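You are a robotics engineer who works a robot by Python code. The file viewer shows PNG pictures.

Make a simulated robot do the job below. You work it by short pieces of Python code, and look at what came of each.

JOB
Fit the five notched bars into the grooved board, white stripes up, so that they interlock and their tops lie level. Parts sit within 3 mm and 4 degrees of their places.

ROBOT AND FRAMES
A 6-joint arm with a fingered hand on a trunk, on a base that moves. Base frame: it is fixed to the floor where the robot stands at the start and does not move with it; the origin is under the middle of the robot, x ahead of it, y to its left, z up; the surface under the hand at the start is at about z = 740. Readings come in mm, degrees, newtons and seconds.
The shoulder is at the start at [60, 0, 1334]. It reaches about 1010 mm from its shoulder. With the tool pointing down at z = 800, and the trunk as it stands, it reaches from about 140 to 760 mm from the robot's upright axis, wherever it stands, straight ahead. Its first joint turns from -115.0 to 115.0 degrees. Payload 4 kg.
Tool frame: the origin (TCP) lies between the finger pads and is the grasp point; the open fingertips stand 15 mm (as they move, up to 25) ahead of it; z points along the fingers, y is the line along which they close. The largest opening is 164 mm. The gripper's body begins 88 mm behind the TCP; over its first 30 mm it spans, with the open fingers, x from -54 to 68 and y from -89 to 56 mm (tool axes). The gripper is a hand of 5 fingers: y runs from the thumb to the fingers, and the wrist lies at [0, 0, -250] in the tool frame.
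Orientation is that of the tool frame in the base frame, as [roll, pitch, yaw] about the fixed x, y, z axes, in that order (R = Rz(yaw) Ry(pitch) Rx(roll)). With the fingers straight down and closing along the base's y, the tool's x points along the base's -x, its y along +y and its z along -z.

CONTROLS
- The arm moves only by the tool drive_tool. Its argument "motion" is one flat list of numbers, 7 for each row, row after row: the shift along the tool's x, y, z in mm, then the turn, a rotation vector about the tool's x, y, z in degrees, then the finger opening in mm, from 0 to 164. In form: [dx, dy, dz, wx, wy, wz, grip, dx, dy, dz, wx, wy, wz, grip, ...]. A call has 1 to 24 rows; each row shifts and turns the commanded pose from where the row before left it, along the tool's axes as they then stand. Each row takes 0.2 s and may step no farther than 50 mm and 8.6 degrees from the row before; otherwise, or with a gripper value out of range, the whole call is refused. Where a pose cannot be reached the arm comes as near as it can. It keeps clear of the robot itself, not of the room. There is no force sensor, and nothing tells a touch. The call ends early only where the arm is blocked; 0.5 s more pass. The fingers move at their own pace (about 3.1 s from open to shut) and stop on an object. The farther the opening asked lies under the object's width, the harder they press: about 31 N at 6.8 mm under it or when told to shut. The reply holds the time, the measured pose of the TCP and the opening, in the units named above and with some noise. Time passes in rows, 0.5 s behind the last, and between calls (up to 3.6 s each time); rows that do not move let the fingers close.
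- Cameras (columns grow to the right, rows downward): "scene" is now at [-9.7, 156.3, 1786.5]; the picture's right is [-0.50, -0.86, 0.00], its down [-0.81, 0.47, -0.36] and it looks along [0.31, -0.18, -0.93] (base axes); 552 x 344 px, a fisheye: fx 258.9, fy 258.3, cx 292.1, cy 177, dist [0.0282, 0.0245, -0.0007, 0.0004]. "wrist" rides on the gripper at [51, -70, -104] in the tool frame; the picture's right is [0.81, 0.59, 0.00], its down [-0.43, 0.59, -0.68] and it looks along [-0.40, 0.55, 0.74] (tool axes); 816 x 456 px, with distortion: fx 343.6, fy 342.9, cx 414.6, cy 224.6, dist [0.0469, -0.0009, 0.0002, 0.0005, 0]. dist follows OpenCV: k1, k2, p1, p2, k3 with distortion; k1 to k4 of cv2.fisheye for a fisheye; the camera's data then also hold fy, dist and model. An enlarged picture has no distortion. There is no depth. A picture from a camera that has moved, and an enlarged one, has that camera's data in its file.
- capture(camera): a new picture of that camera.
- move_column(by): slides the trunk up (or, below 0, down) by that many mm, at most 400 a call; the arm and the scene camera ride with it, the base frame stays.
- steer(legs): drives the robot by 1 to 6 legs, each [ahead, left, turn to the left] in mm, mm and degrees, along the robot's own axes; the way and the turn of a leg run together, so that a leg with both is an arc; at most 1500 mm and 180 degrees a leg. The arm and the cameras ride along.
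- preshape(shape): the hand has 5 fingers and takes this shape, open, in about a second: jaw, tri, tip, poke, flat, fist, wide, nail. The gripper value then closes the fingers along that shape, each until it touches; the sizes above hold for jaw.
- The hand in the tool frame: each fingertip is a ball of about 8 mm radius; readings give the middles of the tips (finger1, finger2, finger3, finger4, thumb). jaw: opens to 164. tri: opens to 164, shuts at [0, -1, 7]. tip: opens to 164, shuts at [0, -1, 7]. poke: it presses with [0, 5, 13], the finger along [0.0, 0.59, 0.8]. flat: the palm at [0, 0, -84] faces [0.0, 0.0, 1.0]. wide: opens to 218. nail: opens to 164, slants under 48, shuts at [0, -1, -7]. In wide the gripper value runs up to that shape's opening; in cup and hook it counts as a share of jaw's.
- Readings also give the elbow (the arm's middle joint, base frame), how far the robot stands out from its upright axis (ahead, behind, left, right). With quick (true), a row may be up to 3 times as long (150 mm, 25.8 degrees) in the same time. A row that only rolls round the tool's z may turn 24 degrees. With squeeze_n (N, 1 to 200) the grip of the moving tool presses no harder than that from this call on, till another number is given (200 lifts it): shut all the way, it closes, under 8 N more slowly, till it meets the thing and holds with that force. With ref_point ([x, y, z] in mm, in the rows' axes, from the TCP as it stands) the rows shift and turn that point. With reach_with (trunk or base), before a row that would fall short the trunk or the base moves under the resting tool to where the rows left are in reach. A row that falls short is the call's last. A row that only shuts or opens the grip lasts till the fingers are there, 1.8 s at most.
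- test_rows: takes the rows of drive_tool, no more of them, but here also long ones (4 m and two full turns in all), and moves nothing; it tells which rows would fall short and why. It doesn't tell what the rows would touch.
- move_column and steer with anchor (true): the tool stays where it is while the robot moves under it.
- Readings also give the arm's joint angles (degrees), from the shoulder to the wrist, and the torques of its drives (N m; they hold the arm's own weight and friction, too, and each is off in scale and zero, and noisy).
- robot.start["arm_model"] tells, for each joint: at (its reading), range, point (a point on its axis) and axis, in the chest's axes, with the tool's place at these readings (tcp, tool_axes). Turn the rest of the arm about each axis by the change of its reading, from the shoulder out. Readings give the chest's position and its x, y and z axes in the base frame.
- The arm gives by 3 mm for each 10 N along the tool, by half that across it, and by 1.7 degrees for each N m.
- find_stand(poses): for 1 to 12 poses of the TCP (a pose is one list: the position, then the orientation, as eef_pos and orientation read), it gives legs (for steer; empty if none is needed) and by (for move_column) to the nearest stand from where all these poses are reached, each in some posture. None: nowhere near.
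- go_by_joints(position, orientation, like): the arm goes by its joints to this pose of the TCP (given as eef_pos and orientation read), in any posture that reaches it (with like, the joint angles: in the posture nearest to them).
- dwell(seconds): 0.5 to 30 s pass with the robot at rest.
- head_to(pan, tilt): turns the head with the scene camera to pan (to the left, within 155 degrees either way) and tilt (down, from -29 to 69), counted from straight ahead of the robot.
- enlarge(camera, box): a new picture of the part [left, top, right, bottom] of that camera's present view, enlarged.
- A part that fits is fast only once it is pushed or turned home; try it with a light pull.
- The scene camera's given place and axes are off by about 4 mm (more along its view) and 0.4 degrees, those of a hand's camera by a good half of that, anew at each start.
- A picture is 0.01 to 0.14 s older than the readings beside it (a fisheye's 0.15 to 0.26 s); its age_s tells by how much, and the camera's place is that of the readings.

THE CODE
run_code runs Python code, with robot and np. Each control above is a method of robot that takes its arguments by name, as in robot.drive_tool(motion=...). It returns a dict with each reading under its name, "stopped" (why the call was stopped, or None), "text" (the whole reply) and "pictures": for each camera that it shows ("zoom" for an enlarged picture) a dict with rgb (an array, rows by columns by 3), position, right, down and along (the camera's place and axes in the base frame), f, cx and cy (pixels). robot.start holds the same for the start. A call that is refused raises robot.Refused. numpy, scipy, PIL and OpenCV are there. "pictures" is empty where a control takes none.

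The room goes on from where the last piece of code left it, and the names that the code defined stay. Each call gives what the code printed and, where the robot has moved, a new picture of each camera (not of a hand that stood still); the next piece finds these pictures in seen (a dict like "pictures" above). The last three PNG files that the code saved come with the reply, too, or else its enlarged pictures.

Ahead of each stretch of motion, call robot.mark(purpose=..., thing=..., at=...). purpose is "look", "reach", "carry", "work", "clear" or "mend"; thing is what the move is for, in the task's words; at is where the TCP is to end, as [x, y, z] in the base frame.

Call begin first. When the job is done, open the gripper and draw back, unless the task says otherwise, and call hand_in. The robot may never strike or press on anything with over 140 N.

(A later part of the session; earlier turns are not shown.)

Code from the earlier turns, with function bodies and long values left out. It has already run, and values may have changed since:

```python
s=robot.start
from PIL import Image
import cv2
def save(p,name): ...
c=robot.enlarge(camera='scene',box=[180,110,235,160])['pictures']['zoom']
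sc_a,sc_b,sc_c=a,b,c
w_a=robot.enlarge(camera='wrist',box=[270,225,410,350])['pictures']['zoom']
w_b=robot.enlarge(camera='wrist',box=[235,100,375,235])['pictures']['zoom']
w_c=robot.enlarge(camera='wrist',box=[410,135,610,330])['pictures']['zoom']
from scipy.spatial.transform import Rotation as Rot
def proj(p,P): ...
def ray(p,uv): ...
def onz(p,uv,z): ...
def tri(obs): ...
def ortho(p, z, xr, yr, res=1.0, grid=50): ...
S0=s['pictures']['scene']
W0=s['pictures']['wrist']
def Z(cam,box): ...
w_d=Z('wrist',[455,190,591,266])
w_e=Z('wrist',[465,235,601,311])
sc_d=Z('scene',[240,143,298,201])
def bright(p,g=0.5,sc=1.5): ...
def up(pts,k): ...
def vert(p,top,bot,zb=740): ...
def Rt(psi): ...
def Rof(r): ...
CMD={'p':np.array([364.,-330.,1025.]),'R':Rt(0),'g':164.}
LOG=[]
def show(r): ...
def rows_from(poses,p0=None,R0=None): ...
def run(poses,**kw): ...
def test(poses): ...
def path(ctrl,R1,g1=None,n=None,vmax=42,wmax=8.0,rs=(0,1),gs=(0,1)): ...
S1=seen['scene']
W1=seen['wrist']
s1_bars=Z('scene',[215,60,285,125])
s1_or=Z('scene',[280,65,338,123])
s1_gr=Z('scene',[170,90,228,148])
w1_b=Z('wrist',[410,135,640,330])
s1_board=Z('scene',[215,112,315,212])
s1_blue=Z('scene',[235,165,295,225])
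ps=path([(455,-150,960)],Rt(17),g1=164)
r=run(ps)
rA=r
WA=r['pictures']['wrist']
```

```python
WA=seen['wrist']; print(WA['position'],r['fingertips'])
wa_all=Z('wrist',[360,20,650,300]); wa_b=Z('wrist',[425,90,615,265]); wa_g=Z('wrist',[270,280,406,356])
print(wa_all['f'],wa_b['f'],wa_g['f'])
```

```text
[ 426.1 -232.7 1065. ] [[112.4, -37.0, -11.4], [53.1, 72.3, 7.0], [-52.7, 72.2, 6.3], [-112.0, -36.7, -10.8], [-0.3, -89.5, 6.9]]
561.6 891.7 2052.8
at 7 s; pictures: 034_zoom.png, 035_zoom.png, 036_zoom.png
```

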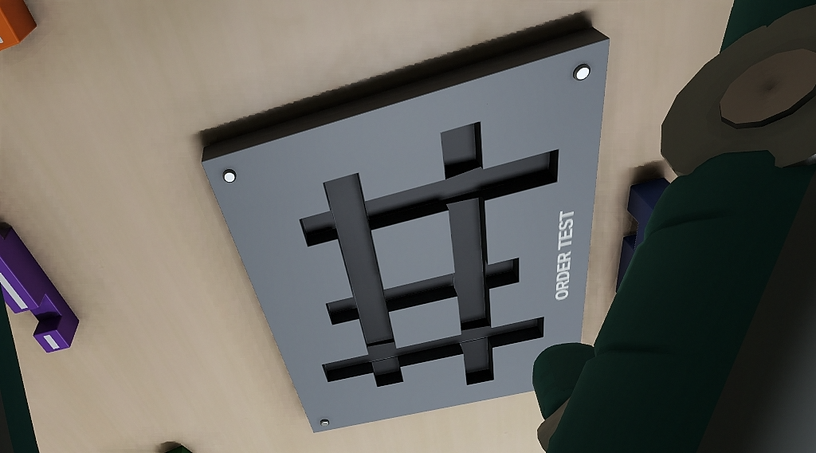

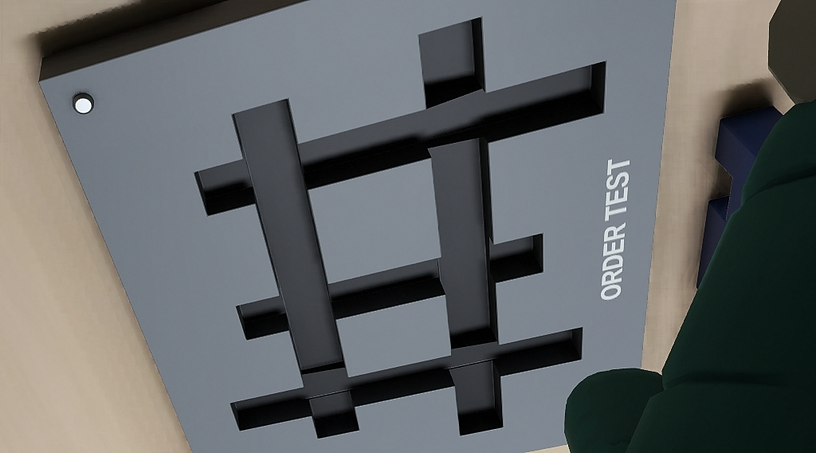

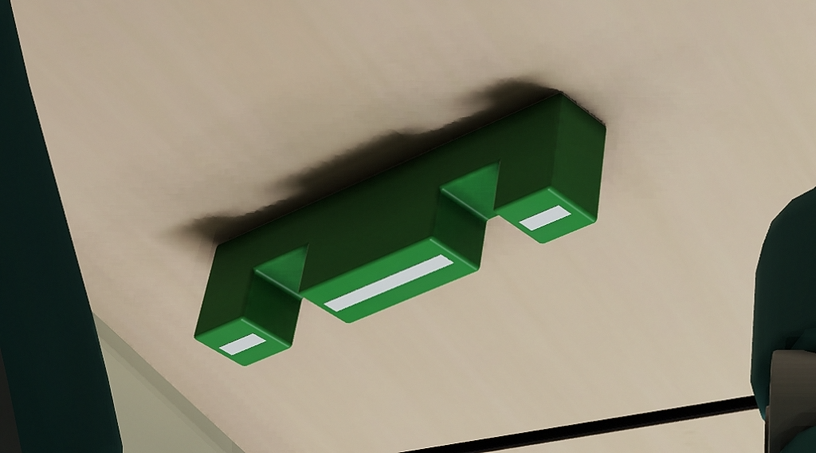

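```python
from scipy.optimize import least_squares
from scipy.ndimage import map_coordinates, gaussian_filter1d
def Rz(d): return Rot.from_euler('z',d,degrees=True).as_matrix()
def camM(p): 
    M=np.array([p['right'],p['down'],p['along']],float).T
    U,_,Vt=np.linalg.svd(M); return U@Vt
def adj(p,*ds):
    """camera with corrections given in camera axes (mm, deg)"""
    M=camM(p); o=np.array(p['position'],float)
    for d in ds:
        o=o+M@np.asarray(d[:3]); M=M@Rot.from_rotvec(np.radians(d[3:6])).as_matrix()
    q=dict(p); q['position']=o; q['right'],q['down'],q['along']=M.T; return q
BG0=dict(v1=60.,v3=-72.,h1=71.,w=21.,v1a=-48.,v1b=118.,v2a=-30.,v2b=102.,v3a=-52.,v3b=103.,h1a=-104.,h1b=88.,h2a=-112.5,h2b=109.5,xa=-79.,xb=143.,ya=-139.,yb=131.)
def grooves(G):
    h=G['w']/2
    return {'V1':(G['v1a'],G['v1b'],G['v1']-h,G['v1']+h),'V2':(G['v2a'],G['v2b'],-h,h),'V3':(G['v3a'],G['v3b'],G['v3']-h,G['v3']+h),
            'H1':(G['h1']-h,G['h1']+h,G['h1a'],G['h1b']),'H2':(-h,h,G['h2a'],G['h2b'])}
def board_segs(G):
    """segments (A,B,n toward the board's top face) in the board frame, z=0 top"""
    g=grooves(G); h=G['w']/2; S=[]; names=[]
    for k in('V1','V2','V3'):
        x0,x1,y0,y1=g[k]
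        for a,b in[(x0,-h),(h,G['h1']-h),(G['h1']+h,x1)]:
            S+= [((a,y0,0),(b,y0,0),(0,-1,0)),((a,y1,0),(b,y1,0),(0,1,0))]
        S+=[((x0,y0,0),(x0,y1,0),(-1,0,0)),((x1,y0,0),(x1,y1,0),(1,0,0))]; names+=[k]*8
    for k in('H1','H2'):
        x0,x1,y0,y1=g[k]
        for a,b in[(y0,G['v3']-h),(G['v3']+h,-h),(h,G['v1']-h),(G['v1']+h,y1)]:
            S+=[((x0,a,0),(x0,b,0),(-1,0,0)),((x1,a,0),(x1,b,0),(1,0,0))]
        S+=[((x0,y0,0),(x1,y0,0),(0,-1,0)),((x0,y1,0),(x1,y1,0),(0,1,0))]; names+=[k]*10
    xa,xb,ya,yb=G['xa'],G['xb'],G['ya'],G['yb']
    S+=[((xa,ya,0),(xb,ya,0),(0,1,0)),((xa,yb,0),(xb,yb,0),(0,-1,0)),((xa,ya,0),(xa,yb,0),(1,0,0)),((xb,ya,0),(xb,yb,0),(-1,0,0))]; names+=['O']*4
    return np.array(S,float),names
def place(S,pos,R): 
    T=S@R.T; T[:,:2]+=pos; return T
def lin(p):
    if 'img' not in p: p['img']=p['rgb'].astype(np.float32)
    return p['img']
def measure(p,cam,S,ok,rng=6,step=2.5,margin=1.5,minc=14,vis=None):
    """find edges near projected segments. ok(ci,co,seg) tests the colours inside (toward n) and outside"""
    img=lin(p); H,W=img.shape[:2]; out=[]
    ts=np.arange(-rng-4,rng+4.01,0.5)
    for i,(A,B,n) in enumerate(S):
        L=np.linalg.norm(B-A)
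        if L<2*margin+0.5: continue
        m=max(1,min(int((L-2*margin)/step)+1,40)); al=np.linspace(margin,L-margin,m)/L if m>1 else np.array([.5])
        P=A+al[:,None]*(B-A)
        if vis is not None: P=P[vis(P,i)]
        if len(P)==0: continue
        if ((P-cam['position'])@cam['along']).min()<20: continue
        uv=proj(cam,P); d=proj(cam,P+(B-A)/L*0.2)-uv; d/=np.linalg.norm(d,axis=1,keepdims=True)
        nn=np.stack([-d[:,1],d[:,0]],1); nn*=np.sign(np.sum(nn*(proj(cam,P+n*0.2)-uv),1))[:,None]
        for u,t,nv in zip(uv,d,nn):
            if not(rng+6<u[0]<W-rng-7 and rng+6<u[1]<H-rng-12): continue
            pts=u+ts[:,None,None]*nv+np.array([-1.5,0,1.5])[None,:,None]*t
            pr=np.stack([map_coordinates(img[...,c],[pts[...,1],pts[...,0]],order=1).mean(1) for c in range(3)],1)
            gr=np.linalg.norm(gaussian_filter1d(pr,1.5,axis=0,order=1),axis=1)
            best=None
            for j in range(8,len(ts)-8):
                if gr[j]>=gr[j-1] and gr[j]>gr[j+1]:
                    ci=pr[j+5:j+9].mean(0); co=pr[j-8:j-4].mean(0); c=np.linalg.norm(ci-co)
                    if c>minc and ok(ci,co,i) and (best is None or gr[j]>gr[best]): best=j
            if best is None: continue
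            j=best; off=0.5*(gr[j-1]-gr[j+1])/(gr[j-1]-2*gr[j]+gr[j+1]-1e-9)
            out.append((i,*(u+(ts[j]+0.5*off)*nv)))
    return np.array(out).reshape(-1,3)
def resid(cam,S,obs):
    if len(obs)==0: return np.zeros(0)
    i=obs[:,0].astype(int); o=np.array(cam['position'])
    N=np.cross(S[i,0]-o,S[i,1]-o); M=np.array([cam['right'],cam['down'],cam['along']]); N=N@M.T
    x=(obs[:,1]-cam['cx'])/cam['f']; y=(obs[:,2]-cam['cy'])/cam['f']
    return cam['f']*(N[:,0]*x+N[:,1]*y+N[:,2])/np.hypot(N[:,0],N[:,1])
def isboard(c): return c[2]>70 and 1.04<c[2]/max(c[0],1)<1.4 and 0.98<c[1]/max(c[0],1)<1.22 and c[2]>c[1]
BN=board_segs(BG0)[1]
def okboard(ci,co,i):
    if not isboard(ci): return False
    if BN[i]=='O': return (co[0]>co[2]*1.05)
    return co.max()<0.75*ci.max() and co.max()-co.min()<16 and co[0]>co[1]-5
def draw(p,cam,SS,obs=None,k=1.5,name=None,gam=0.8):
    im=cv2.resize((255*(p['rgb']/255.)**gam).astype(np.uint8),None,fx=k,fy=k,interpolation=cv2.INTER_CUBIC)
    f=lambda u:tuple(int(round(((x+0.5)*k-0.5)*16)) for x in np.clip(u,-2e4,2e4))
    for A,B,n in SS:
        if min((A-cam['position'])@cam['along'],(B-cam['position'])@cam['along'])<5: continue
        a,b=proj(cam,[A,B]); cv2.line(im,f(a),f(b),(255,255,0),1,cv2.LINE_AA,4)
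    if obs is not None:
        for o in obs: cv2.circle(im,f(o[1:]),24,(255,0,255),-1,cv2.LINE_AA,4)
    if name: Image.fromarray(im).save(name)
    return im
bp=np.array([369.,38.5,757.,-1.2])
def bsegs(bp,G): return place(board_segs(G)[0],bp[:3],Rz(bp[3]))
def fit_cam(p,S,ok,d0=np.zeros(6),rngs=(14,6,3),prior=(3,3,3,.5,.5,.5),**kw):
    d=np.array(d0,float)
    for rg in rngs:
        obs=measure(p,adj(p,d),S,ok,rng=rg,**kw)
        d=least_squares(lambda x:np.r_[resid(adj(p,x),S,obs),(x-d0)/np.array(prior)],d,loss='soft_l1',f_scale=0.7).x
    return d,obs
S=bsegs(bp,BG0)
BV=[]
for nm,p in [('w0',w_c),('w0',w_d),('w0',w_e),('w1',w1_b),('wa',wa_all),('wa',wa_b),('s0',sc_d),('s1',s1_board)]:
    d0=np.zeros(6)
    if nm[0]=='s': d0[:3]=camM(p).T@np.array([-5.5,0,0])
    d,obs=fit_cam(p,S,okboard,d0); BV.append([nm,p,d,obs]); print(nm,d,len(obs),np.std(resid(adj(p,d),S,obs)))
draw(wa_b,adj(wa_b,BV[5][2]),S,BV[5][3],name='d1.png');draw(s1_board,adj(s1_board,BV[7][2]),S,BV[7][3],name='d2.png');
```

```text
w0 [-3.93  5.14 -0.52  0.49  0.45 -0.31] 571 0.9311795859802791
w0 [ 0.42  5.55 -0.27  0.49  0.03 -0.44] 309 1.158119662218588
w0 [-1.99  7.3  -1.68  0.62  0.2  -0.55] 355 1.187361529197622
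w1 [-2.88  4.82 -0.85  0.44  0.34 -0.32] 601 0.8694082339424385
wa [-5.78  7.97 -1.3   1.03  0.37 -0.18] 624 0.9353408406247938
wa [-5.4   4.42  2.1   0.57  0.43 -0.12] 550 1.0383780571323062
s0 [ 2.35 23.74  3.33  0.93  0.02  0.23] 567 0.792968081532853
s1 [-6.85 18.63  3.92  0.8   0.54  0.13] 618 0.9672386881026462
at 7 s; pictures: d1.png, d2.png
```

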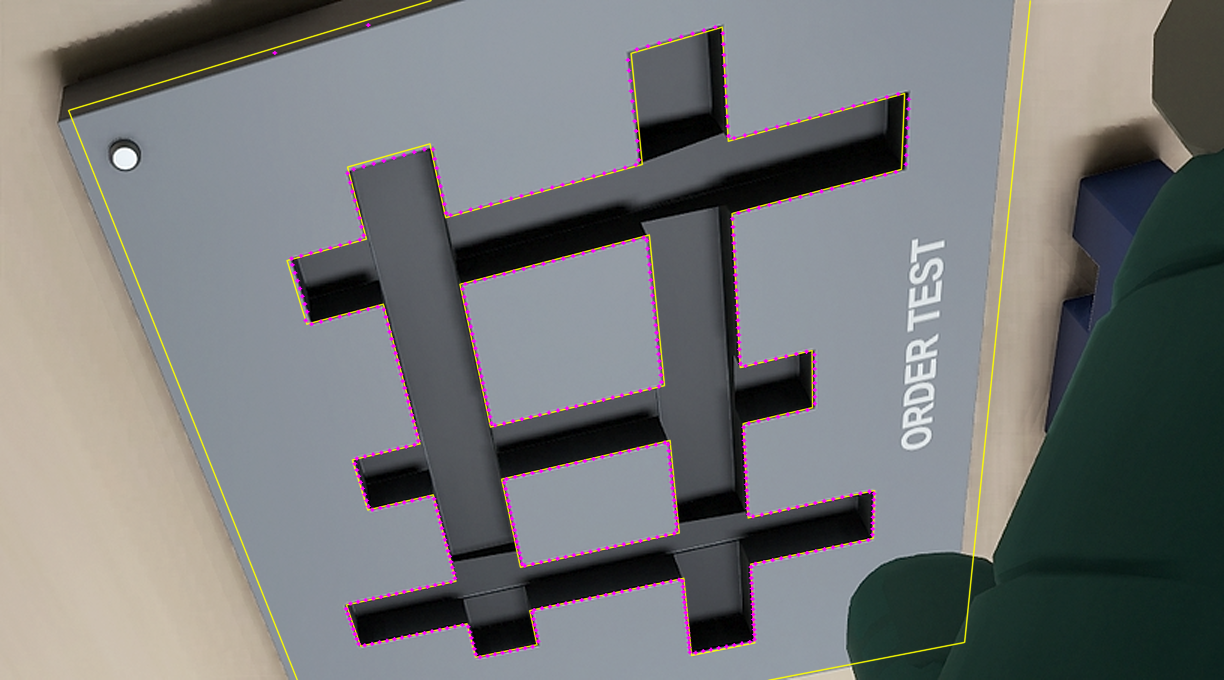

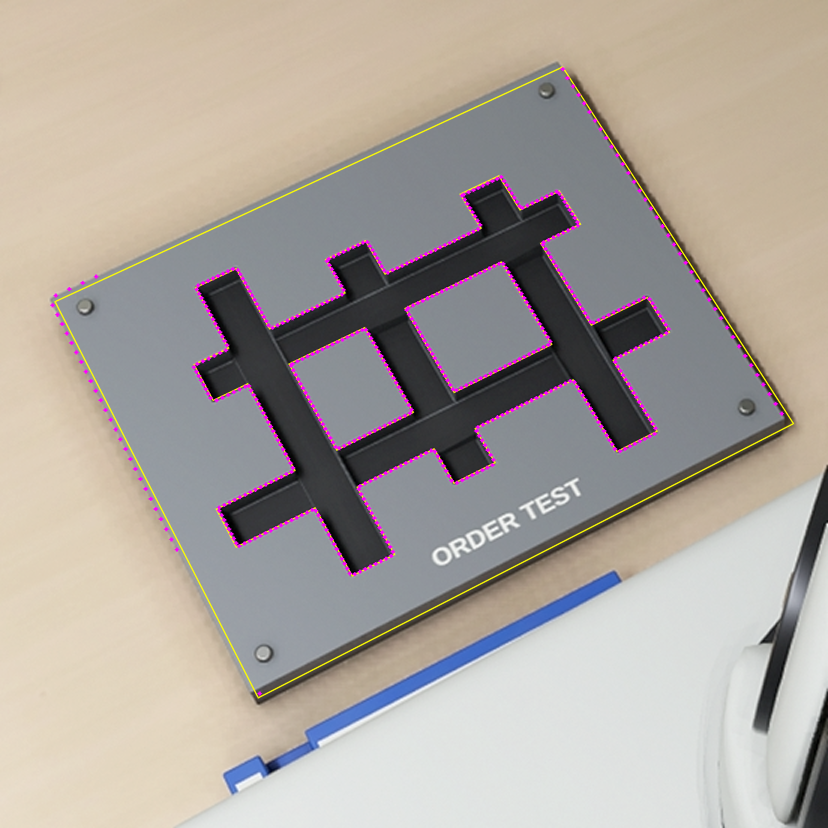

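```python
GK=list(BG0.keys())
BG=dict(BG0); BG.update(xa=-76,xb=146.5,ya=-136.5,yb=134.5)
def bundle_board(BV,BG,bp,iters=2):
    groups=sorted(set(v[0] for v in BV))
    x=np.r_[[BG[k] for k in GK],bp,np.zeros(12),np.zeros(6*len(groups))]; n=len(GK)
    def un(x): return dict(zip(GK,x[:n])),x[n:n+4],x[n+4:n+10],x[n+10:n+16],{g:x[n+16+6*i:n+22+6*i] for i,g in enumerate(groups)}
    def F(x):
        G,b,hw,hs,gd=un(x); S=bsegs(b,G); out=[]
        for nm,p,d,obs in BV: out.append(resid(adj(p,hw if nm[0]=='w' else hs,gd[nm]),S,obs)*0.6)
        out+= [hw/np.array([2,2,2.5,.22,.22,.22]),hs/np.array([4,4,6,.4,.4,.4])]
        for g in groups: out.append(gd[g]/(np.array([.5,.5,.5,.08,.08,.08]) if g[0]=='w' else np.array([1,1,1,.1,.1,.1])))
        return np.concatenate(out)
    for it in range(iters):
        x=least_squares(F,x,loss='soft_l1',f_scale=1.0,x_scale='jac').x
        G,b,hw,hs,gd=un(x); S=bsegs(b,G)
        if it<iters-1:
            for v in BV: v[3]=measure(v[1],adj(v[1],hw if v[0][0]=='w' else hs,gd[v[0]]),S,okboard,rng=3)
    for nm,p,d,obs in BV: print(nm,len(obs),np.std(resid(adj(p,hw if nm[0]=='w' else hs,gd[nm]),S,obs)).round(2),gd[nm])
    return G,b,hw,hs,gd
S=bsegs(bp,BG)
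for v in BV: v[3]=measure(v[1],adj(v[1],v[2]),S,okboard,rng=5)
BG,bp,HW,HS,GD=bundle_board(BV,BG,bp,3)
print({k:round(v,2) for k,v in BG.items()}); print(bp,HW,HS)
for k,(x0,x1,y0,y1) in grooves(BG).items(): print(k,round(x1-x0,2),round(y1-y0,2))
```

```text
w0 604 0.17 [ 0.21 -0.21  0.09 -0.01  0.03 -0.05]
w0 339 0.28 [ 0.21 -0.21  0.09 -0.01  0.03 -0.05]
w0 368 0.19 [ 0.21 -0.21  0.09 -0.01  0.03 -0.05]
w1 649 0.15 [ 0.13  0.03  0.09  0.01  0.06 -0.05]
wa 691 0.15 [-0.5   0.11 -0.25 -0.   -0.07  0.12]
wa 617 0.25 [-0.5   0.11 -0.25 -0.   -0.07  0.12]
s0 630 0.35 [ 0.04 -0.03  0.08  0.    0.    0.01]
s1 701 0.15 [ 0.07  0.18 -0.14 -0.01  0.01 -0.  ]
{'v1': np.float64(60.15), 'v3': np.float64(-72.23), 'h1': np.float64(70.14), 'w': np.float64(21.47), 'v1a': np.float64(-47.82), 'v1b': np.float64(117.92), 'v2a': np.float64(-30.68), 'v2b': np.float64(100.86), 'v3a': np.float64(-52.77), 'v3b': np.float64(100.89), 'h1a': np.float64(-103.05), 'h1b': np.float64(88.92), 'h2a': np.float64(-113.12), 'h2b': np.float64(108.95), 'xa': np.float64(-75.11), 'xb': np.float64(145.38), 'ya': np.float64(-137.12), 'yb': np.float64(133.32)}
[365.66  35.6  760.2   -1.24] [-0.49 -1.04 -1.57 -0.04  0.33 -0.15] [ 1.83  2.82 -2.13 -0.18  0.27  0.12]
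V1 165.74 21.47
V2 131.54 21.47
V3 153.66 21.47
H1 21.47 191.96
H2 21.47 222.07
at 7 s; pictures: none, as the robot has not moved
```

```python
GR={'green':'V2','red':'H2','purple':'V3','blue':'H1','orange':'V1'}
def slot(name,G=None):
    G=G or BG; x0,x1,y0,y1=grooves(G)[GR[name]]; V=GR[name][0]=='V'
    c=np.array([(x0+x1)/2,(y0+y1)/2]); L=(x1-x0) if V else (y1-y0)
    N={'green':[(0,1),(G['h1'],1)],'purple':[(0,-1),(G['h1'],1)],'orange':[(0,-1),(G['h1'],-1)],'red':[(G['v3'],1),(0,-1),(G['v1'],1)],'blue':[(G['v3'],-1),(0,-1),(G['v1'],1)]}[name]
    return c,(0 if V else 90),L,[(a-(c[0] if V else c[1]),u) for a,u in N]
BD=dict(W=20.,H=30.,cl=1.4,nw=21.4,nd=15.,sw=6.,si=3.,sz=0.2,r=0.6)
def bar_model(name,D):
    c,_,Lg,N=slot(name); L=Lg-D['cl']; W=D['W']/2; H=D['H']; h=D['nw']/2; nd=D['nd']
    top=[(-L/2,0)]; bot=[(-L/2,-H)]
    for a,u in N:
        if u>0: top+=[(a-h,0),(a-h,-nd),(a+h,-nd),(a+h,0)]
        else: bot+=[(a-h,-H),(a-h,nd-H),(a+h,nd-H),(a+h,-H)]
    top.append((L/2,0)); bot.append((L/2,-H))
    poly=np.array(bot+top[::-1]) # ccw in (x,z)
    E=[]; n=len(poly); nor=[]
    for i in range(n):
        d=poly[(i+1)%n]-poly[i]; d=d/np.linalg.norm(d); nor.append(np.array([d[1],0,-d[0]]))
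    for i in range(n):
        a,b=poly[i],poly[(i+1)%n]
        for sgn in(-1,1): E.append(((a[0],sgn*W,a[1]),(b[0],sgn*W,b[1]),nor[i],(0,sgn,0)))
        if np.cross(nor[i-1],nor[i])[1]<0: E.append(((a[0],-W,a[1]),(a[0],W,a[1]),nor[i-1],nor[i]))
    St=[]; xs=[-L/2]+[x for a,u in N if u>0 for x in(a-h,a+h)]+[L/2]; w=D['sw']/2; z=D['sz']
    for a,b in zip(xs[::2],xs[1::2]):
        a+=D['si']; b-=D['si']
        St+=[((a,-w,z),(b,-w,z),(0,1,0)),((a,w,z),(b,w,z),(0,-1,0)),((a,-w,z),(a,w,z),(1,0,0)),((b,-w,z),(b,w,z),(-1,0,0))]
    bx=[]; x=-L/2
    for a,u in N:
        bx.append((x,a-h,-H,0)); bx.append((a-h,a+h,-H,-nd) if u>0 else (a-h,a+h,nd-H,0)); x=a+h
    bx.append((x,L/2,-H,0))
    return np.array(E,float),np.array(St,float),np.array([[(b[0],-W,b[2]),(b[1],W,b[3])] for b in bx])
def bar_segs(name,D,pos,R,cam,mod=None):
    E,St,bx=mod or bar_model(name,D); o=R.T@(np.array(cam['position'])-pos)
    A,B,n1,n2=E[:,0],E[:,1],E[:,2],E[:,3]
    sil=(np.sum((o-A)*n1,1)>0)!=(np.sum((o-A)*n2,1)>0)
    m=np.cross(B-A,o-A); m/=np.linalg.norm(m,axis=1,keepdims=True); m*=np.sign(np.sum(m*(n1+n2),1))[:,None]
    off=D['r']*(m-n1-n2)
    S=np.concatenate([St,np.stack([A+off,B+off,-m],1)])
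    return place(S,pos,R),np.r_[np.ones(len(St),bool),sil],len(St)
def hidden(P,o,bx,pos,R,shr=0.9):
    P=(P-pos)@R; o=R.T@(o-pos); d=o-P; hit=np.zeros(len(P),bool); d=np.where(abs(d)<1e-9,1e-9,d)
    for lo,hi in bx:
        lo=lo+np.array([shr,shr,shr]); hi=hi-np.array([shr,shr,shr])
        t0=(lo-P)/d; t1=(hi-P)/d; a=np.minimum(t0,t1).max(1); b=np.maximum(t0,t1).min(1)
        hit|=(b>np.maximum(a,0))&(a<1)
    return hit
def hsv(c): 
    import colorsys; h,s_,v=colorsys.rgb_to_hsv(*(np.clip(c,0,255)/255.)); return h*360,s_,v*255
def iscol(name,c):
    h,s_,v=hsv(c)
    if v<14: return False
    return {'green':85<h<146 and s_>0.42,'red':(h<13 or h>345) and s_>0.55,'purple':252<h<310 and s_>0.38,'blue':210<h<250 and s_>0.42,'orange':10<h<32 and s_>0.68}[name]
def bar_measure(name,D,pos,R,p,cam,rng,others=(),sil=True):
    mod=bar_model(name,D); S,use,ns=bar_segs(name,D,pos,R,cam,mod); o=np.array(cam['position'])
    def ok(ci,co,i):
        if i<ns: return hsv(ci)[1]<0.3 and ci.min()>co.min()+25 and iscol(name,co)
        return iscol(name,ci) and not iscol(name,co)
    def vis(P,i):
        if not use[i] or (i>=ns and not sil): return np.zeros(len(P),bool)
        v=~hidden(P,o,mod[2],pos,R)
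        for bx,ps_,R_ in others: v&=~hidden(P,o,bx,ps_,R_,shr=-0.5)
        return v
    return measure(p,cam,S,ok,rng=rng,step=2.0,margin=1.2,vis=vis),S[use]
def wc(p,g=None): return adj(p,HW,GD[g]) if g in GD else adj(p,HW)
def scn(p,g=None): return adj(p,HS,GD[g]) if g in GD else adj(p,HS)
BARV={'green':[(wa_g,wc(wa_g,'wa')),(s1_gr,scn(s1_gr,'s1')),(sc_c,scn(sc_c,'s0'))],
 'red':[(w_a,wc(w_a,'w0')),(s1_bars,scn(s1_bars,'s1')),(sc_a,scn(sc_a,'s0'))],
 'purple':[(w_a,wc(w_a,'w0')),(s1_bars,scn(s1_bars,'s1')),(sc_a,scn(sc_a,'s0'))],
 'orange':[(w_b,wc(w_b,'w0')),(s1_or,scn(s1_or,'s1')),(sc_b,scn(sc_b,'s0'))]}
for n,p,g,pts in [('red',w_a,'w0',[(205,185),(242,171),(494,402),(466,410)]),('purple',w_a,'w0',[(336,131),(367,113),(584,284),(553,297)]),('orange',w_b,'w0',[(248,94),(570,393),(537,414)]),('green',wa_g,'wa',[(194,338),(245,366),(597,221),(551,188)])]:
    print(n,onz(wc(p,g),pts,769)[:,:2].ravel())
print(tri([(wc(wa_g,'wa'),(194,338)),(scn(sc_c,'s0'),(224,208))]),tri([(wc(wa_g,'wa'),(245,366)),(scn(sc_c,'s0'),(198,231))]))
print(onz(scn(s1_blue,'s1'),[(78,362),(472,158)],769))
```

```text
red [ 745.13 -165.69  723.93 -162.52  765.63   54.94  784.1    52.23]
purple [ 670.08 -156.84  650.87 -157.23  654.42   -4.18  674.02   -4.53]
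orange [ 561.3  -357.07  564.74 -194.11  584.03 -193.49]
green [770.63 205.63 765.1  223.97 640.2  187.9  645.19 170.04]
(array([768.69, 203.01, 770.81]), [0.1, 0.1]) (array([763.03, 221.73, 770.25]), [0.4, 0.4])
[[263.45 195.92 769.  ]
 [258.99   5.85 769.  ]]
at 7 s; pictures: none, as the robot has not moved
```

```python
BP={'green':np.array([704.,195.,770.,16.]),'red':np.array([754.,-55.,770.,79.7]),'purple':np.array([662.,-80.5,770.,88.6]),'orange':np.array([572.5,-275.5,770.,88.8])}
def fit_table_bars(names,BD,free,rngs=(12,6,3),zprior=None):
    OB={}
    for it,rg in enumerate(rngs):
        for n in names: OB[n]=[bar_measure(n,BD,BP[n][:3],Rz(BP[n][3]),p,cam,rg)[0] for p,cam in BARV[n]]
        fr=free if it>0 else []
        nv=sum(len(BARV[n]) for n in names)
        x0=np.r_[[BD[k] for k in fr],np.concatenate([BP[n] for n in names]),np.zeros(2*nv)]
        def F(x,ret=False):
            D=dict(BD); D.update(zip(fr,x[:len(fr)])); out=[]; j=len(fr)+4*len(names); cams={}
            for i,n in enumerate(names):
                b=x[len(fr)+4*i:len(fr)+4*i+4]; mod=bar_model(n,D); cams[n]=[]
                for (p,cam),obs in zip(BARV[n],OB[n]):
                    c=adj(cam,[x[j],x[j+1],0,0,0,0]); out.append(x[j:j+2]/(0.5 if p['rgb'].shape[1]==816 else 1.2)); j+=2; cams[n].append(c)
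                    out.append(resid(c,bar_segs(n,D,b[:3],Rz(b[3]),c,mod)[0],obs)*0.7)
            if ret: return D,cams,out
            return np.concatenate(out)
        x=least_squares(F,x0,loss='soft_l1',f_scale=0.7,x_scale='jac',max_nfev=25).x
        BD,cams,out=F(x,True)
        for i,n in enumerate(names):
            BP[n]=x[len(fr)+4*i:len(fr)+4*i+4]; BARV[n]=[(p,c) for (p,_),c in zip(BARV[n],cams[n])]
    print([ (len(o),round(float(np.median(abs(o)))/0.7,2)) for o in out[1::2]])
    return BD,OB
BARV0={k:list(v) for k,v in BARV.items()}
BD,OB=fit_table_bars(list(BP),BD,['W','H','cl','nw','sw','si'],rngs=(12,8,4,3))
print({k:round(float(v),2) for k,v in BD.items()}); print(BP)
for i,n in enumerate(['green','red','purple']):
    p,cam=BARV[n][0]; obs,SS=bar_measure(n,BD,BP[n][:3],Rz(BP[n][3]),p,cam,3); draw(p,cam,SS,obs,name=f'd{i+1}.png')
```

```text
[(207, 0.19), (226, 0.2), (231, 0.28), (373, 0.09), (401, 0.08), (403, 0.05), (280, 0.09), (293, 0.09), (285, 0.05), (244, 0.12), (247, 0.13), (258, 0.08)]
{'W': 19.58, 'H': 30.0, 'cl': 1.63, 'nw': 21.53, 'nd': 15.0, 'sw': 5.11, 'si': 2.74, 'sz': 0.2, 'r': 0.6}
{'green': array([704.32, 194.72, 770.68,  16.03]), 'red': array([755.6 , -55.41, 769.72,  79.85]), 'purple': array([662.6 , -81.22, 769.1 ,  88.77]), 'orange': array([ 573.36, -276.19,  769.98,   89.2 ])}
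at 7 s; pictures: d1.png, d2.png, d3.png
```

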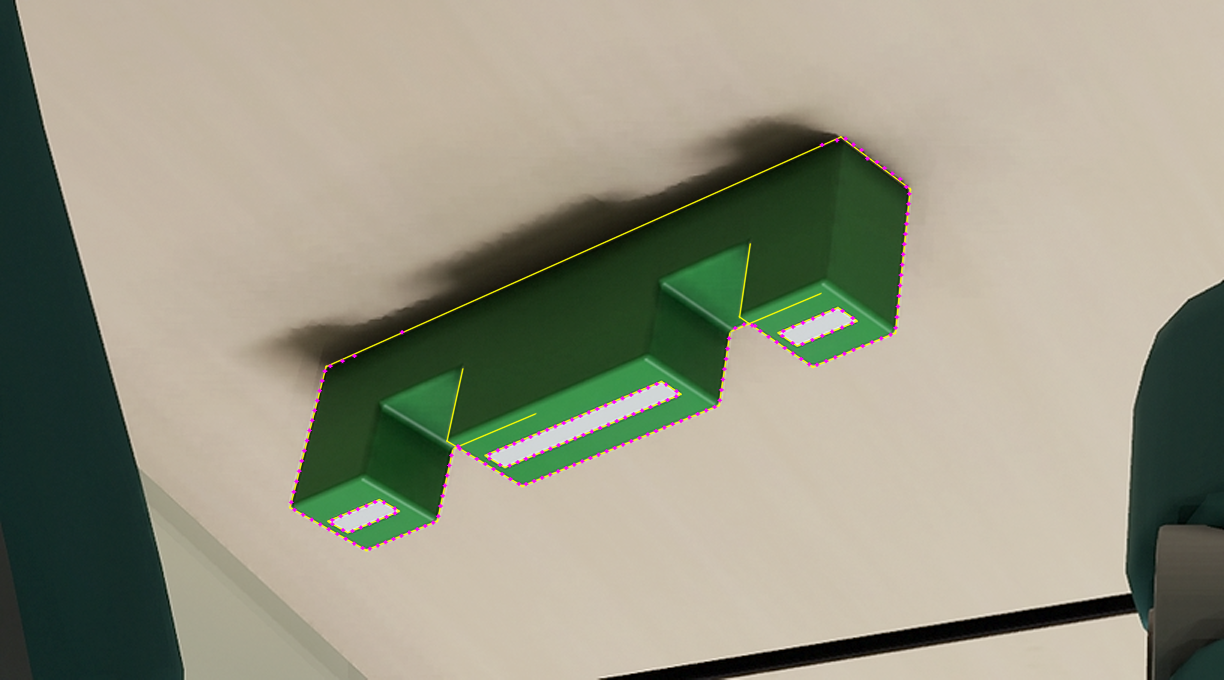

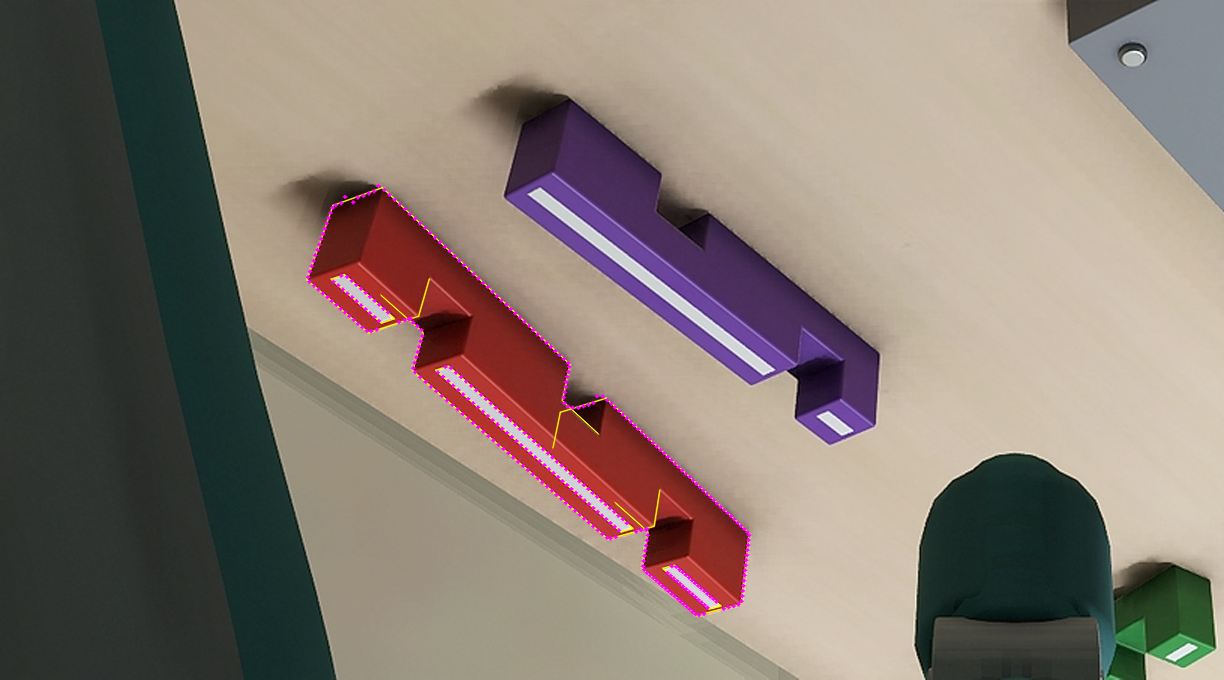

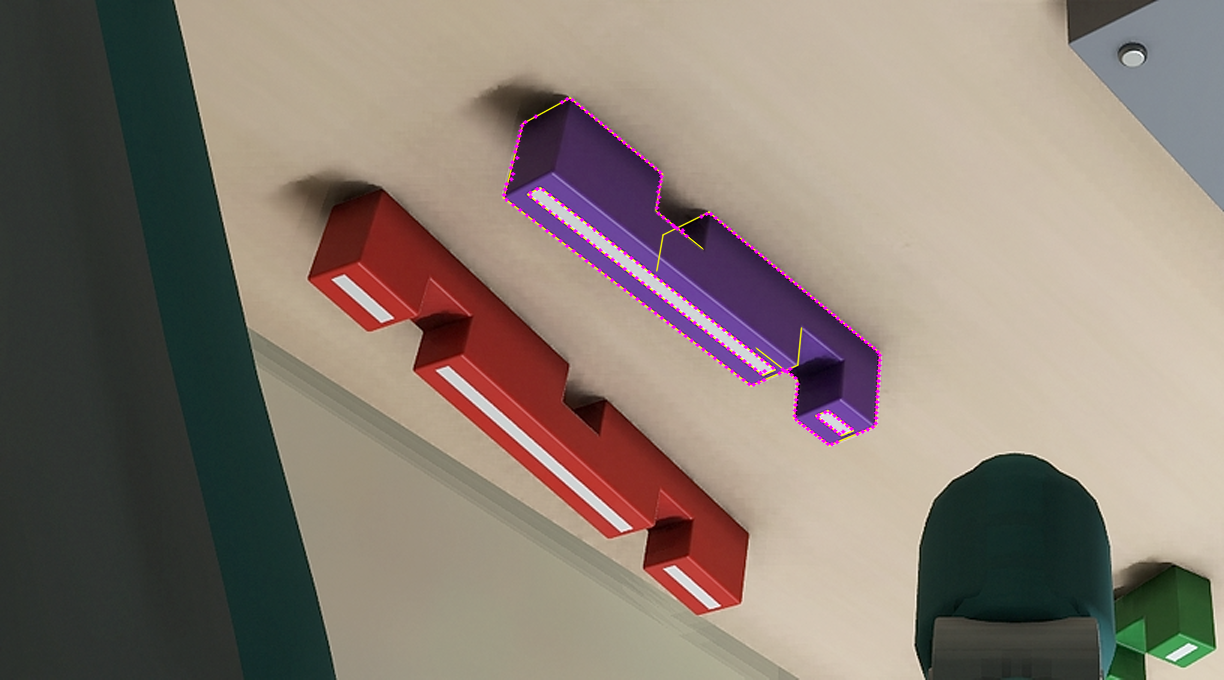

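```python
ps=path([(690,180,880),(704.3,194.7,812)],Rt(16),g1=48,gs=(0,0.1))
print(len(ps),test(ps))
r=run(ps); print(r['fingertips'])
```

```text
14 every row is in reach
fingertips at the last pose, as now bent (base frame): [[606.0, 128.0, 823.0], [633.0, 250.0, 805.0], [735.0, 279.0, 805.0], [822.0, 190.0, 823.0], [728.0, 108.0, 805.0]]
t 10.0 stop None pos [703.2, 194.5, 811.1] ori [-180.0, -0.1, -163.9] w 48.1
  meas-cmd [-1.1 -0.2 -0.9] rot [-0.03  0.1   0.1 ] q [-16.8, 63.2, 0.0, 66.2, 0.0, 50.6, -89.3] tau [-2.05, -28.61, 0.06, -7.66, 0.03, 0.07, 0.06]
[[110.8, -35.1, -9.1], [18.8, 26.4, 6.7], [-19.1, 26.2, 7.1], [-111.0, -35.8, -8.2], [0.6, -31.6, 6.6]]
at 10 s; pictures: scene, wrist
```

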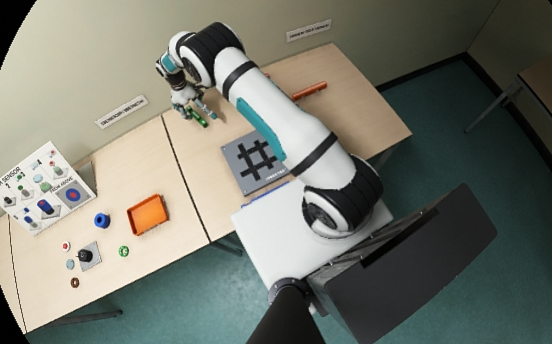

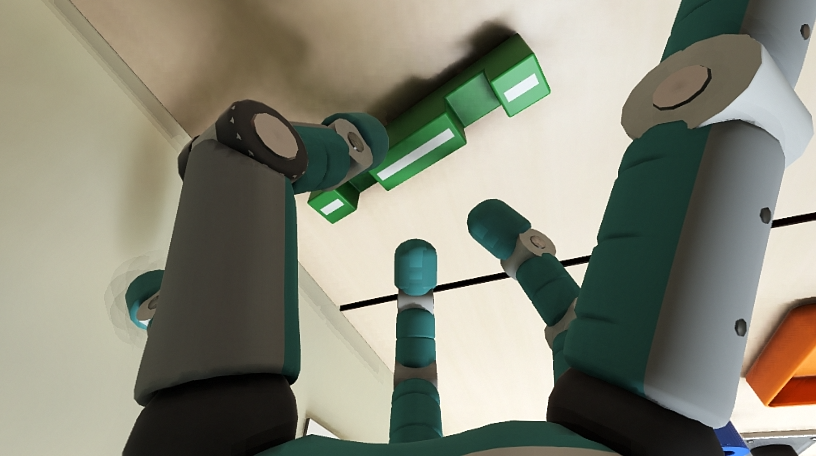

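```python
def zoom_on(P,cam='wrist',pad=14,full=None):
    full=full or seen[cam]; c=adj(full,HW if cam=='wrist' else HS)
    uv=proj(c,P); H,W=full['rgb'].shape[:2]
    b=np.r_[uv.min(0)-pad,uv.max(0)+pad]; b=np.clip(b,0,[W,H,W,H]); return Z(cam,b)
def corners(name,pos,R,x0=None,x1=None):
    L=slot(name)[2]/2; x0=-L if x0 is None else x0; x1=L if x1 is None else x1
    return np.array([(x,y,z) for x in(x0,x1) for y in(-10,10) for z in(0,-30)])@R.T+pos
def fit_bar(name,views,pos,R,rngs=(16,8,4,3),prior=(20,20,20,5,5,5),others=(),verbose=True):
    mod=bar_model(name,BD); x=np.zeros(6); T=lambda x:(pos+x[:3],Rot.from_rotvec(np.radians(x[3:])).as_matrix()@R)
    for rg in rngs:
        OB=[bar_measure(name,BD,*T(x),p,cam,rg,others)[0] for p,cam in views]
        F=lambda x:np.concatenate([resid(cam,bar_segs(name,BD,*T(x),cam,mod)[0],o) for (p,cam),o in zip(views,OB)]+[x/np.array(prior)])
        sol=least_squares(F,x,loss='cauchy' if rg<=4 else 'soft_l1',f_scale=0.6); x=sol.x
    res=F(x)[:-6]
    if verbose: print(name,'n',[len(o) for o in OB],'med',np.median(abs(res)).round(2),'in',(abs(res)<1).mean().round(2),'shift',x)
    return T(x)
def ypr(R): return Rot.from_matrix(R).as_euler('ZYX',degrees=True)
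def showbar(name,p,cam,pos,R,fn,others=()):
    obs,SS=bar_measure(name,BD,pos,R,p,cam,3,others); return draw(p,cam,SS,obs,name=fn)
b=BP['green']; wg=zoom_on(corners('green',b[:3],Rz(b[3])))
pos,R=fit_bar('green',[(wg,wc(wg))],b[:3],Rz(b[3])); print(pos,ypr(R))
showbar('green',wg,wc(wg),pos,R,'d1.png');
WG=seen['wrist']; rG=r
```

```text
green n [201] med 0.19 in 0.95 shift [-3.23 -1.29 -0.34 -0.21  0.1  -0.03]
[701.09 193.43 770.34] [16.    0.15 -0.18]
at 10 s; pictures: d1.png
```

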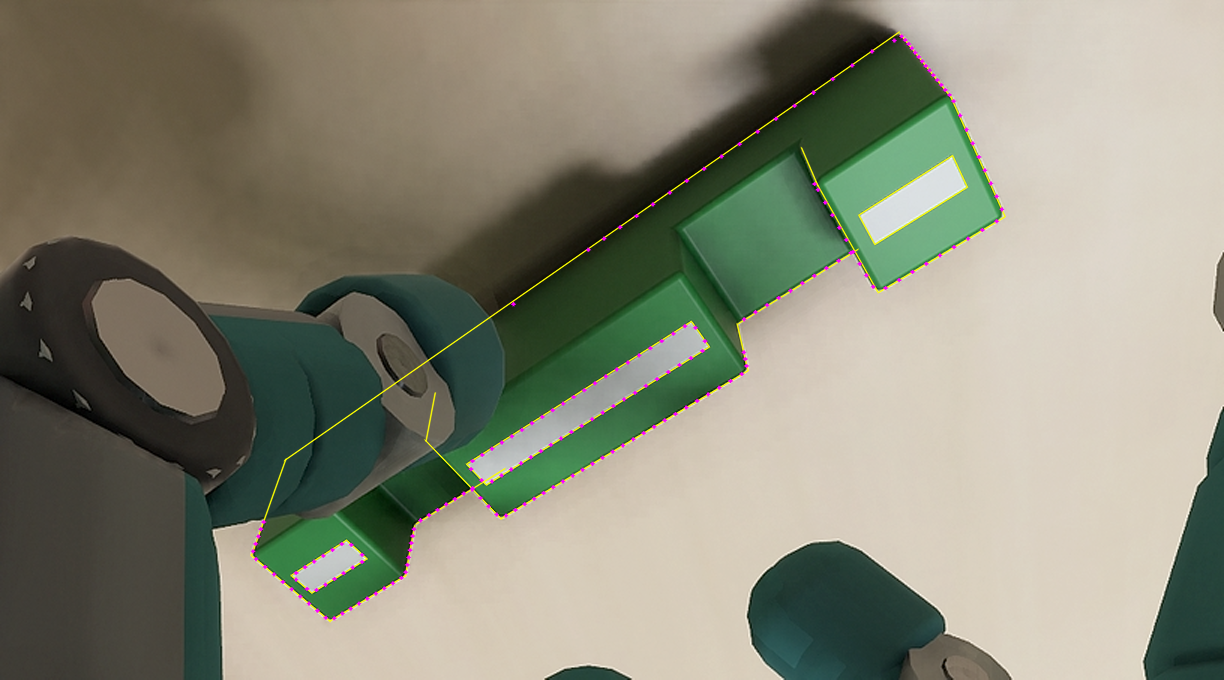

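```python
def iscol(name,c):
    h,s_,v=hsv(c)
    if v<14: return False
    return {'green':85<h<152 and s_>0.27,'red':(h<13 or h>345) and s_>0.42,'purple':250<h<315 and s_>0.25,'blue':210<h<250 and s_>0.33,'orange':8<h<32 and s_>0.55}[name]
wt=Z('wrist',[300,100,560,300])
Rm=Rof(rG); pm=np.array(rG['eef_pos'])
im=cv2.resize(wt['rgb'],None,fx=1.5,fy=1.5,interpolation=cv2.INTER_CUBIC)
for cam,col in[(wt,(255,0,0)),(wc(wt),(255,255,0))]:
    for t in [(19,26.2,7),(-19,26.2,7),(0,-32,7)]:
        P=pm+Rm@np.array(t); d=P-cam['position']; d/=np.linalg.norm(d); a=np.cross(d,[0,0,1]); a/=np.linalg.norm(a); b_=np.cross(d,a)
        th=np.linspace(0,2*np.pi,60); uv=proj(cam,P+8*(np.cos(th)[:,None]*a+np.sin(th)[:,None]*b_))
        cv2.polylines(im,[((uv+.5)*1.5-.5).round().astype(np.int32)],True,col,1,cv2.LINE_AA)
Image.fromarray(im).save('d1.png')
print(Rm.T@(np.array(wt['position'])-pm), Rm.T@(wc(wt)['position']-pm))
```

```text
[  53.23  -70.56 -105.01] [  53.91  -72.32 -105.46]
at 10 s; pictures: d1.png
```

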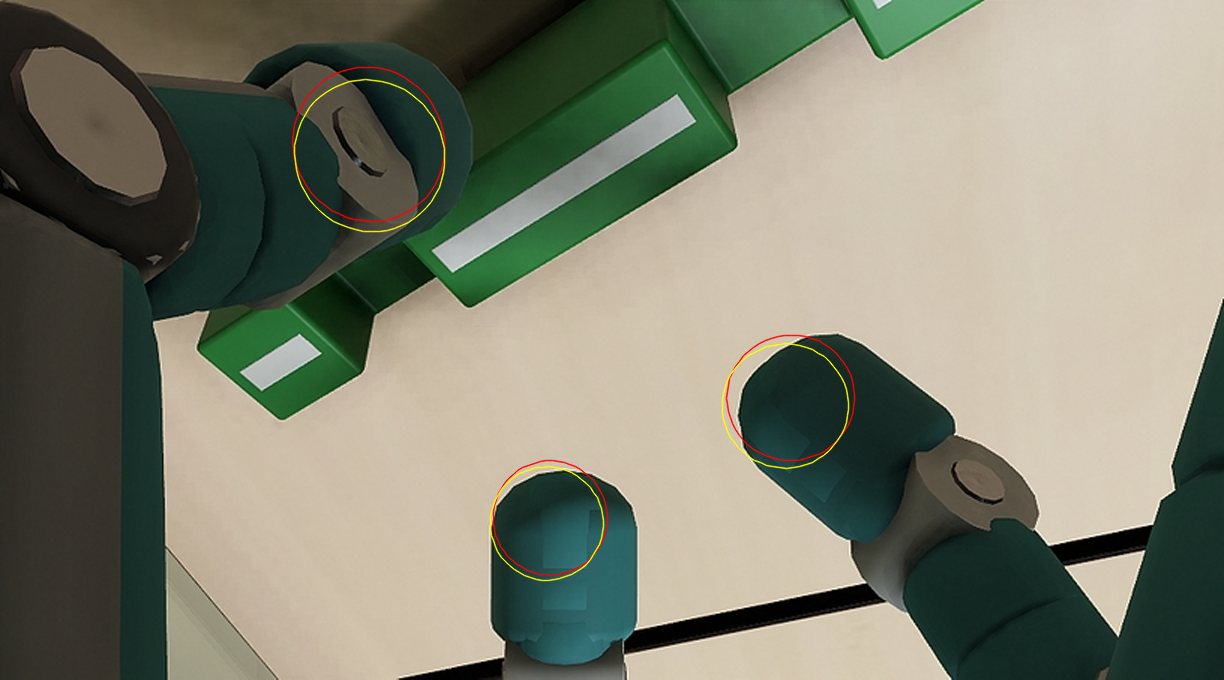

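```python
Ms=[]
for nm,p,P,R in [('w0',W0,[364,-330,1025],Rt(0)),('w1',W1,[364,-330,1025],Rt(0)),('wa',WA,[455,-150,960],Rt(17)),('wg',WG,[704.3,194.7,812],Rt(16)),('wgz',wg,[704.3,194.7,812],Rt(16))]:
    M=R.T@camM(p); Ms.append(M)
    print(nm,R.T@(np.array(p['position'])-P),Rot.from_matrix(M@Ms[0].T).as_rotvec(degrees=True),p['age_s'])
print(Ms[0].T*100)
for p in (S0,S1,seen['scene']): print(p['position'],p['along']*100,p['right']*100)
print(rG['text'])
```

```text
w0 [  50.9  -72.3 -104.3] [0. 0. 0.] 0.03
w1 [  51.2  -71.8 -104.4] [-0.01  0.04 -0.  ] 0.026
wa [  51.82  -70.64 -105.  ] [-0.06 -0.07 -0.27] 0.032
wg [  54.04  -70.54 -104.2 ] [ 0.09  0.09 -0.13] 0.047
wgz [  54.04  -70.54 -104.2 ] [ 0.09  0.09 -0.13] 0.047
[[ 80.83  58.87  -0.19]
 [-43.46  59.44 -67.66]
 [-39.72  54.78  73.63]]
[  -9.7  156.3 1786.5] [ 31.26 -18.14 -93.24] [-50.21 -86.48   0.  ]
[ -10.2  156.8 1617.4] [ 31.28 -18.17 -93.23] [-50.21 -86.48   0.01]
[  -7.8  159.7 1617.2] [ 31.14 -18.34 -93.24] [-50.2  -86.48   0.24]
time_s: 10.0
eef_pos: [703.2, 194.5, 811.1]
orientation: [-180.0, -0.1, -163.9]
gripper_width: 48.1
shape: tri
fingertips: [[110.8, -35.1, -9.1], [18.8, 26.4, 6.7], [-19.1, 26.2, 7.1], [-111.0, -35.8, -8.2], [0.6, -31.6, 6.6]]
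joint angles: [-16.8, 63.2, 0.0, 66.2, 0.0, 50.6, -89.3]
joint torques: [-2.05, -28.61, 0.06, -7.66, 0.03, 0.07, 0.06]
elbow: [378.4, 95.1, 1288.5]
joints allow a turn about the tool's z of: [260.0, -80.0]
trunk travel left (down, up): [-692.0, 298.0]
robot x, y, heading: [1.5, -1.3, -0.1]
stands out: [831.0, 308.0, 308.0, 308.0]
chest position: [2.6, 2.5, 1165.5]
chest axes: [[1.0, 0.0, -0.0021], [0.0, 1.0, -0.0015], [0.0021, 0.0015, 1.0]]
head pan, tilt: [-30.1, 68.8]
at 10 s; pictures: none, as the robot has not moved
```

```python
MR0=Rot.from_matrix([Rof(rr).T@camM(p) for rr,p in[(s,W0),(rA,WA),(rG,WG)]]).mean().as_matrix()
MR=MR0@Rot.from_rotvec(np.radians(HW[3:])).as_matrix(); MP=np.array([51.,-70.8,-104.5])
def cc(p,P=None,R=None):
    """wrist camera placed by the commanded tool pose and the fixed mount"""
    P=CMD['p'] if P is None else P; R=CMD['R'] if R is None else R
    q=dict(p); q['position']=P+R@MP; q['right'],q['down'],q['along']=(R@MR).T; return q
pos,R=fit_bar('green',[(wg,cc(wg))],b[:3],Rz(b[3])); print(pos,ypr(R))
psi=ypr(R)[0]; Rg=Rt(psi); tgt=pos+Rg@np.array([0,2.2,-0.5]); print(tgt)
ps=path([tgt+[0,0,20],tgt],Rg,g1=36,n=4)
ps+=[(tgt,Rg,8)]
r=run(ps); print(r['fingertips'])
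```

```text
green n [214] med 0.21 in 0.97 shift [ 0.44  1.4  -0.33 -0.15 -0.17 -0.18]
[704.76 196.13 770.35] [15.86 -0.12 -0.19]
[704.16 198.24 770.85]
t 12.4 stop None pos [704.1, 197.5, 770.1] ori [-180.0, -0.1, -163.9] w 22.8
  meas-cmd [-0.06 -0.74 -0.75] rot [-0.03  0.1   0.24] q [-17.0, 68.0, 0.0, 63.4, 0.0, 48.5, -89.1] tau [-1.2, -28.52, -0.09, -7.13, 0.17, 0.11, 0.05]
[[101.1, -32.0, -1.0], [5.7, 14.3, 3.5], [-6.3, 14.1, 4.1], [-102.7, -34.0, -1.8], [-0.2, -15.0, 4.1]]
at 12 s; pictures: scene, wrist
```

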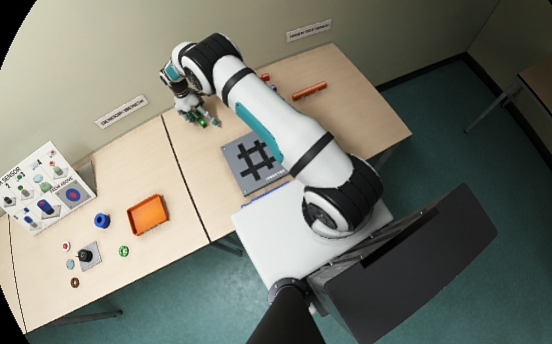

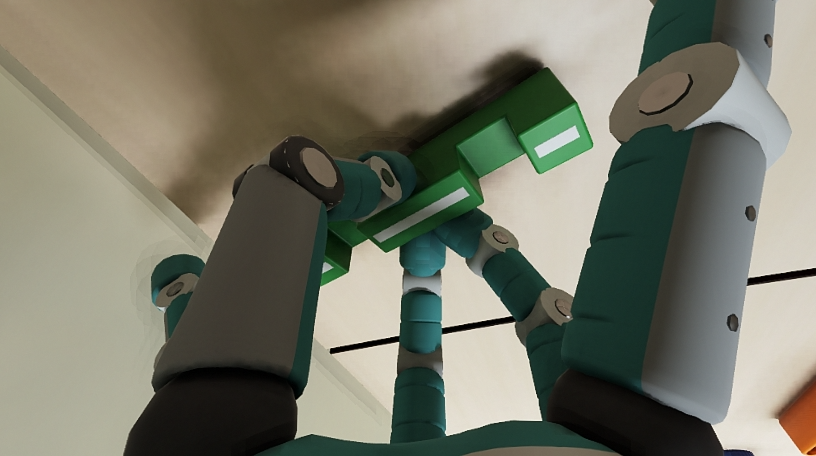

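```python
wg2=zoom_on(corners('green',pos,R))
pos2,R2=fit_bar('green',[(wg2,cc(wg2))],pos,R); print(pos2,ypr(R2))
print('in tool',CMD['R'].T@(pos2-CMD['p']))
showbar('green',wg2,cc(wg2),pos2,R2,'d1.png');
zz=Z('wrist',[330,130,530,290]); Image.fromarray(bright(zz,0.7)).save('d2.png')
```

```text
green n [34] med 0.07 in 0.97 shift [-0.04 -3.31 -1.99 -0.03  0.03 -0.03]
[704.72 192.82 768.36] [15.82 -0.08 -0.21]
in tool [ 0.94 -5.37  2.49]
at 12 s; pictures: d1.png, d2.png
```

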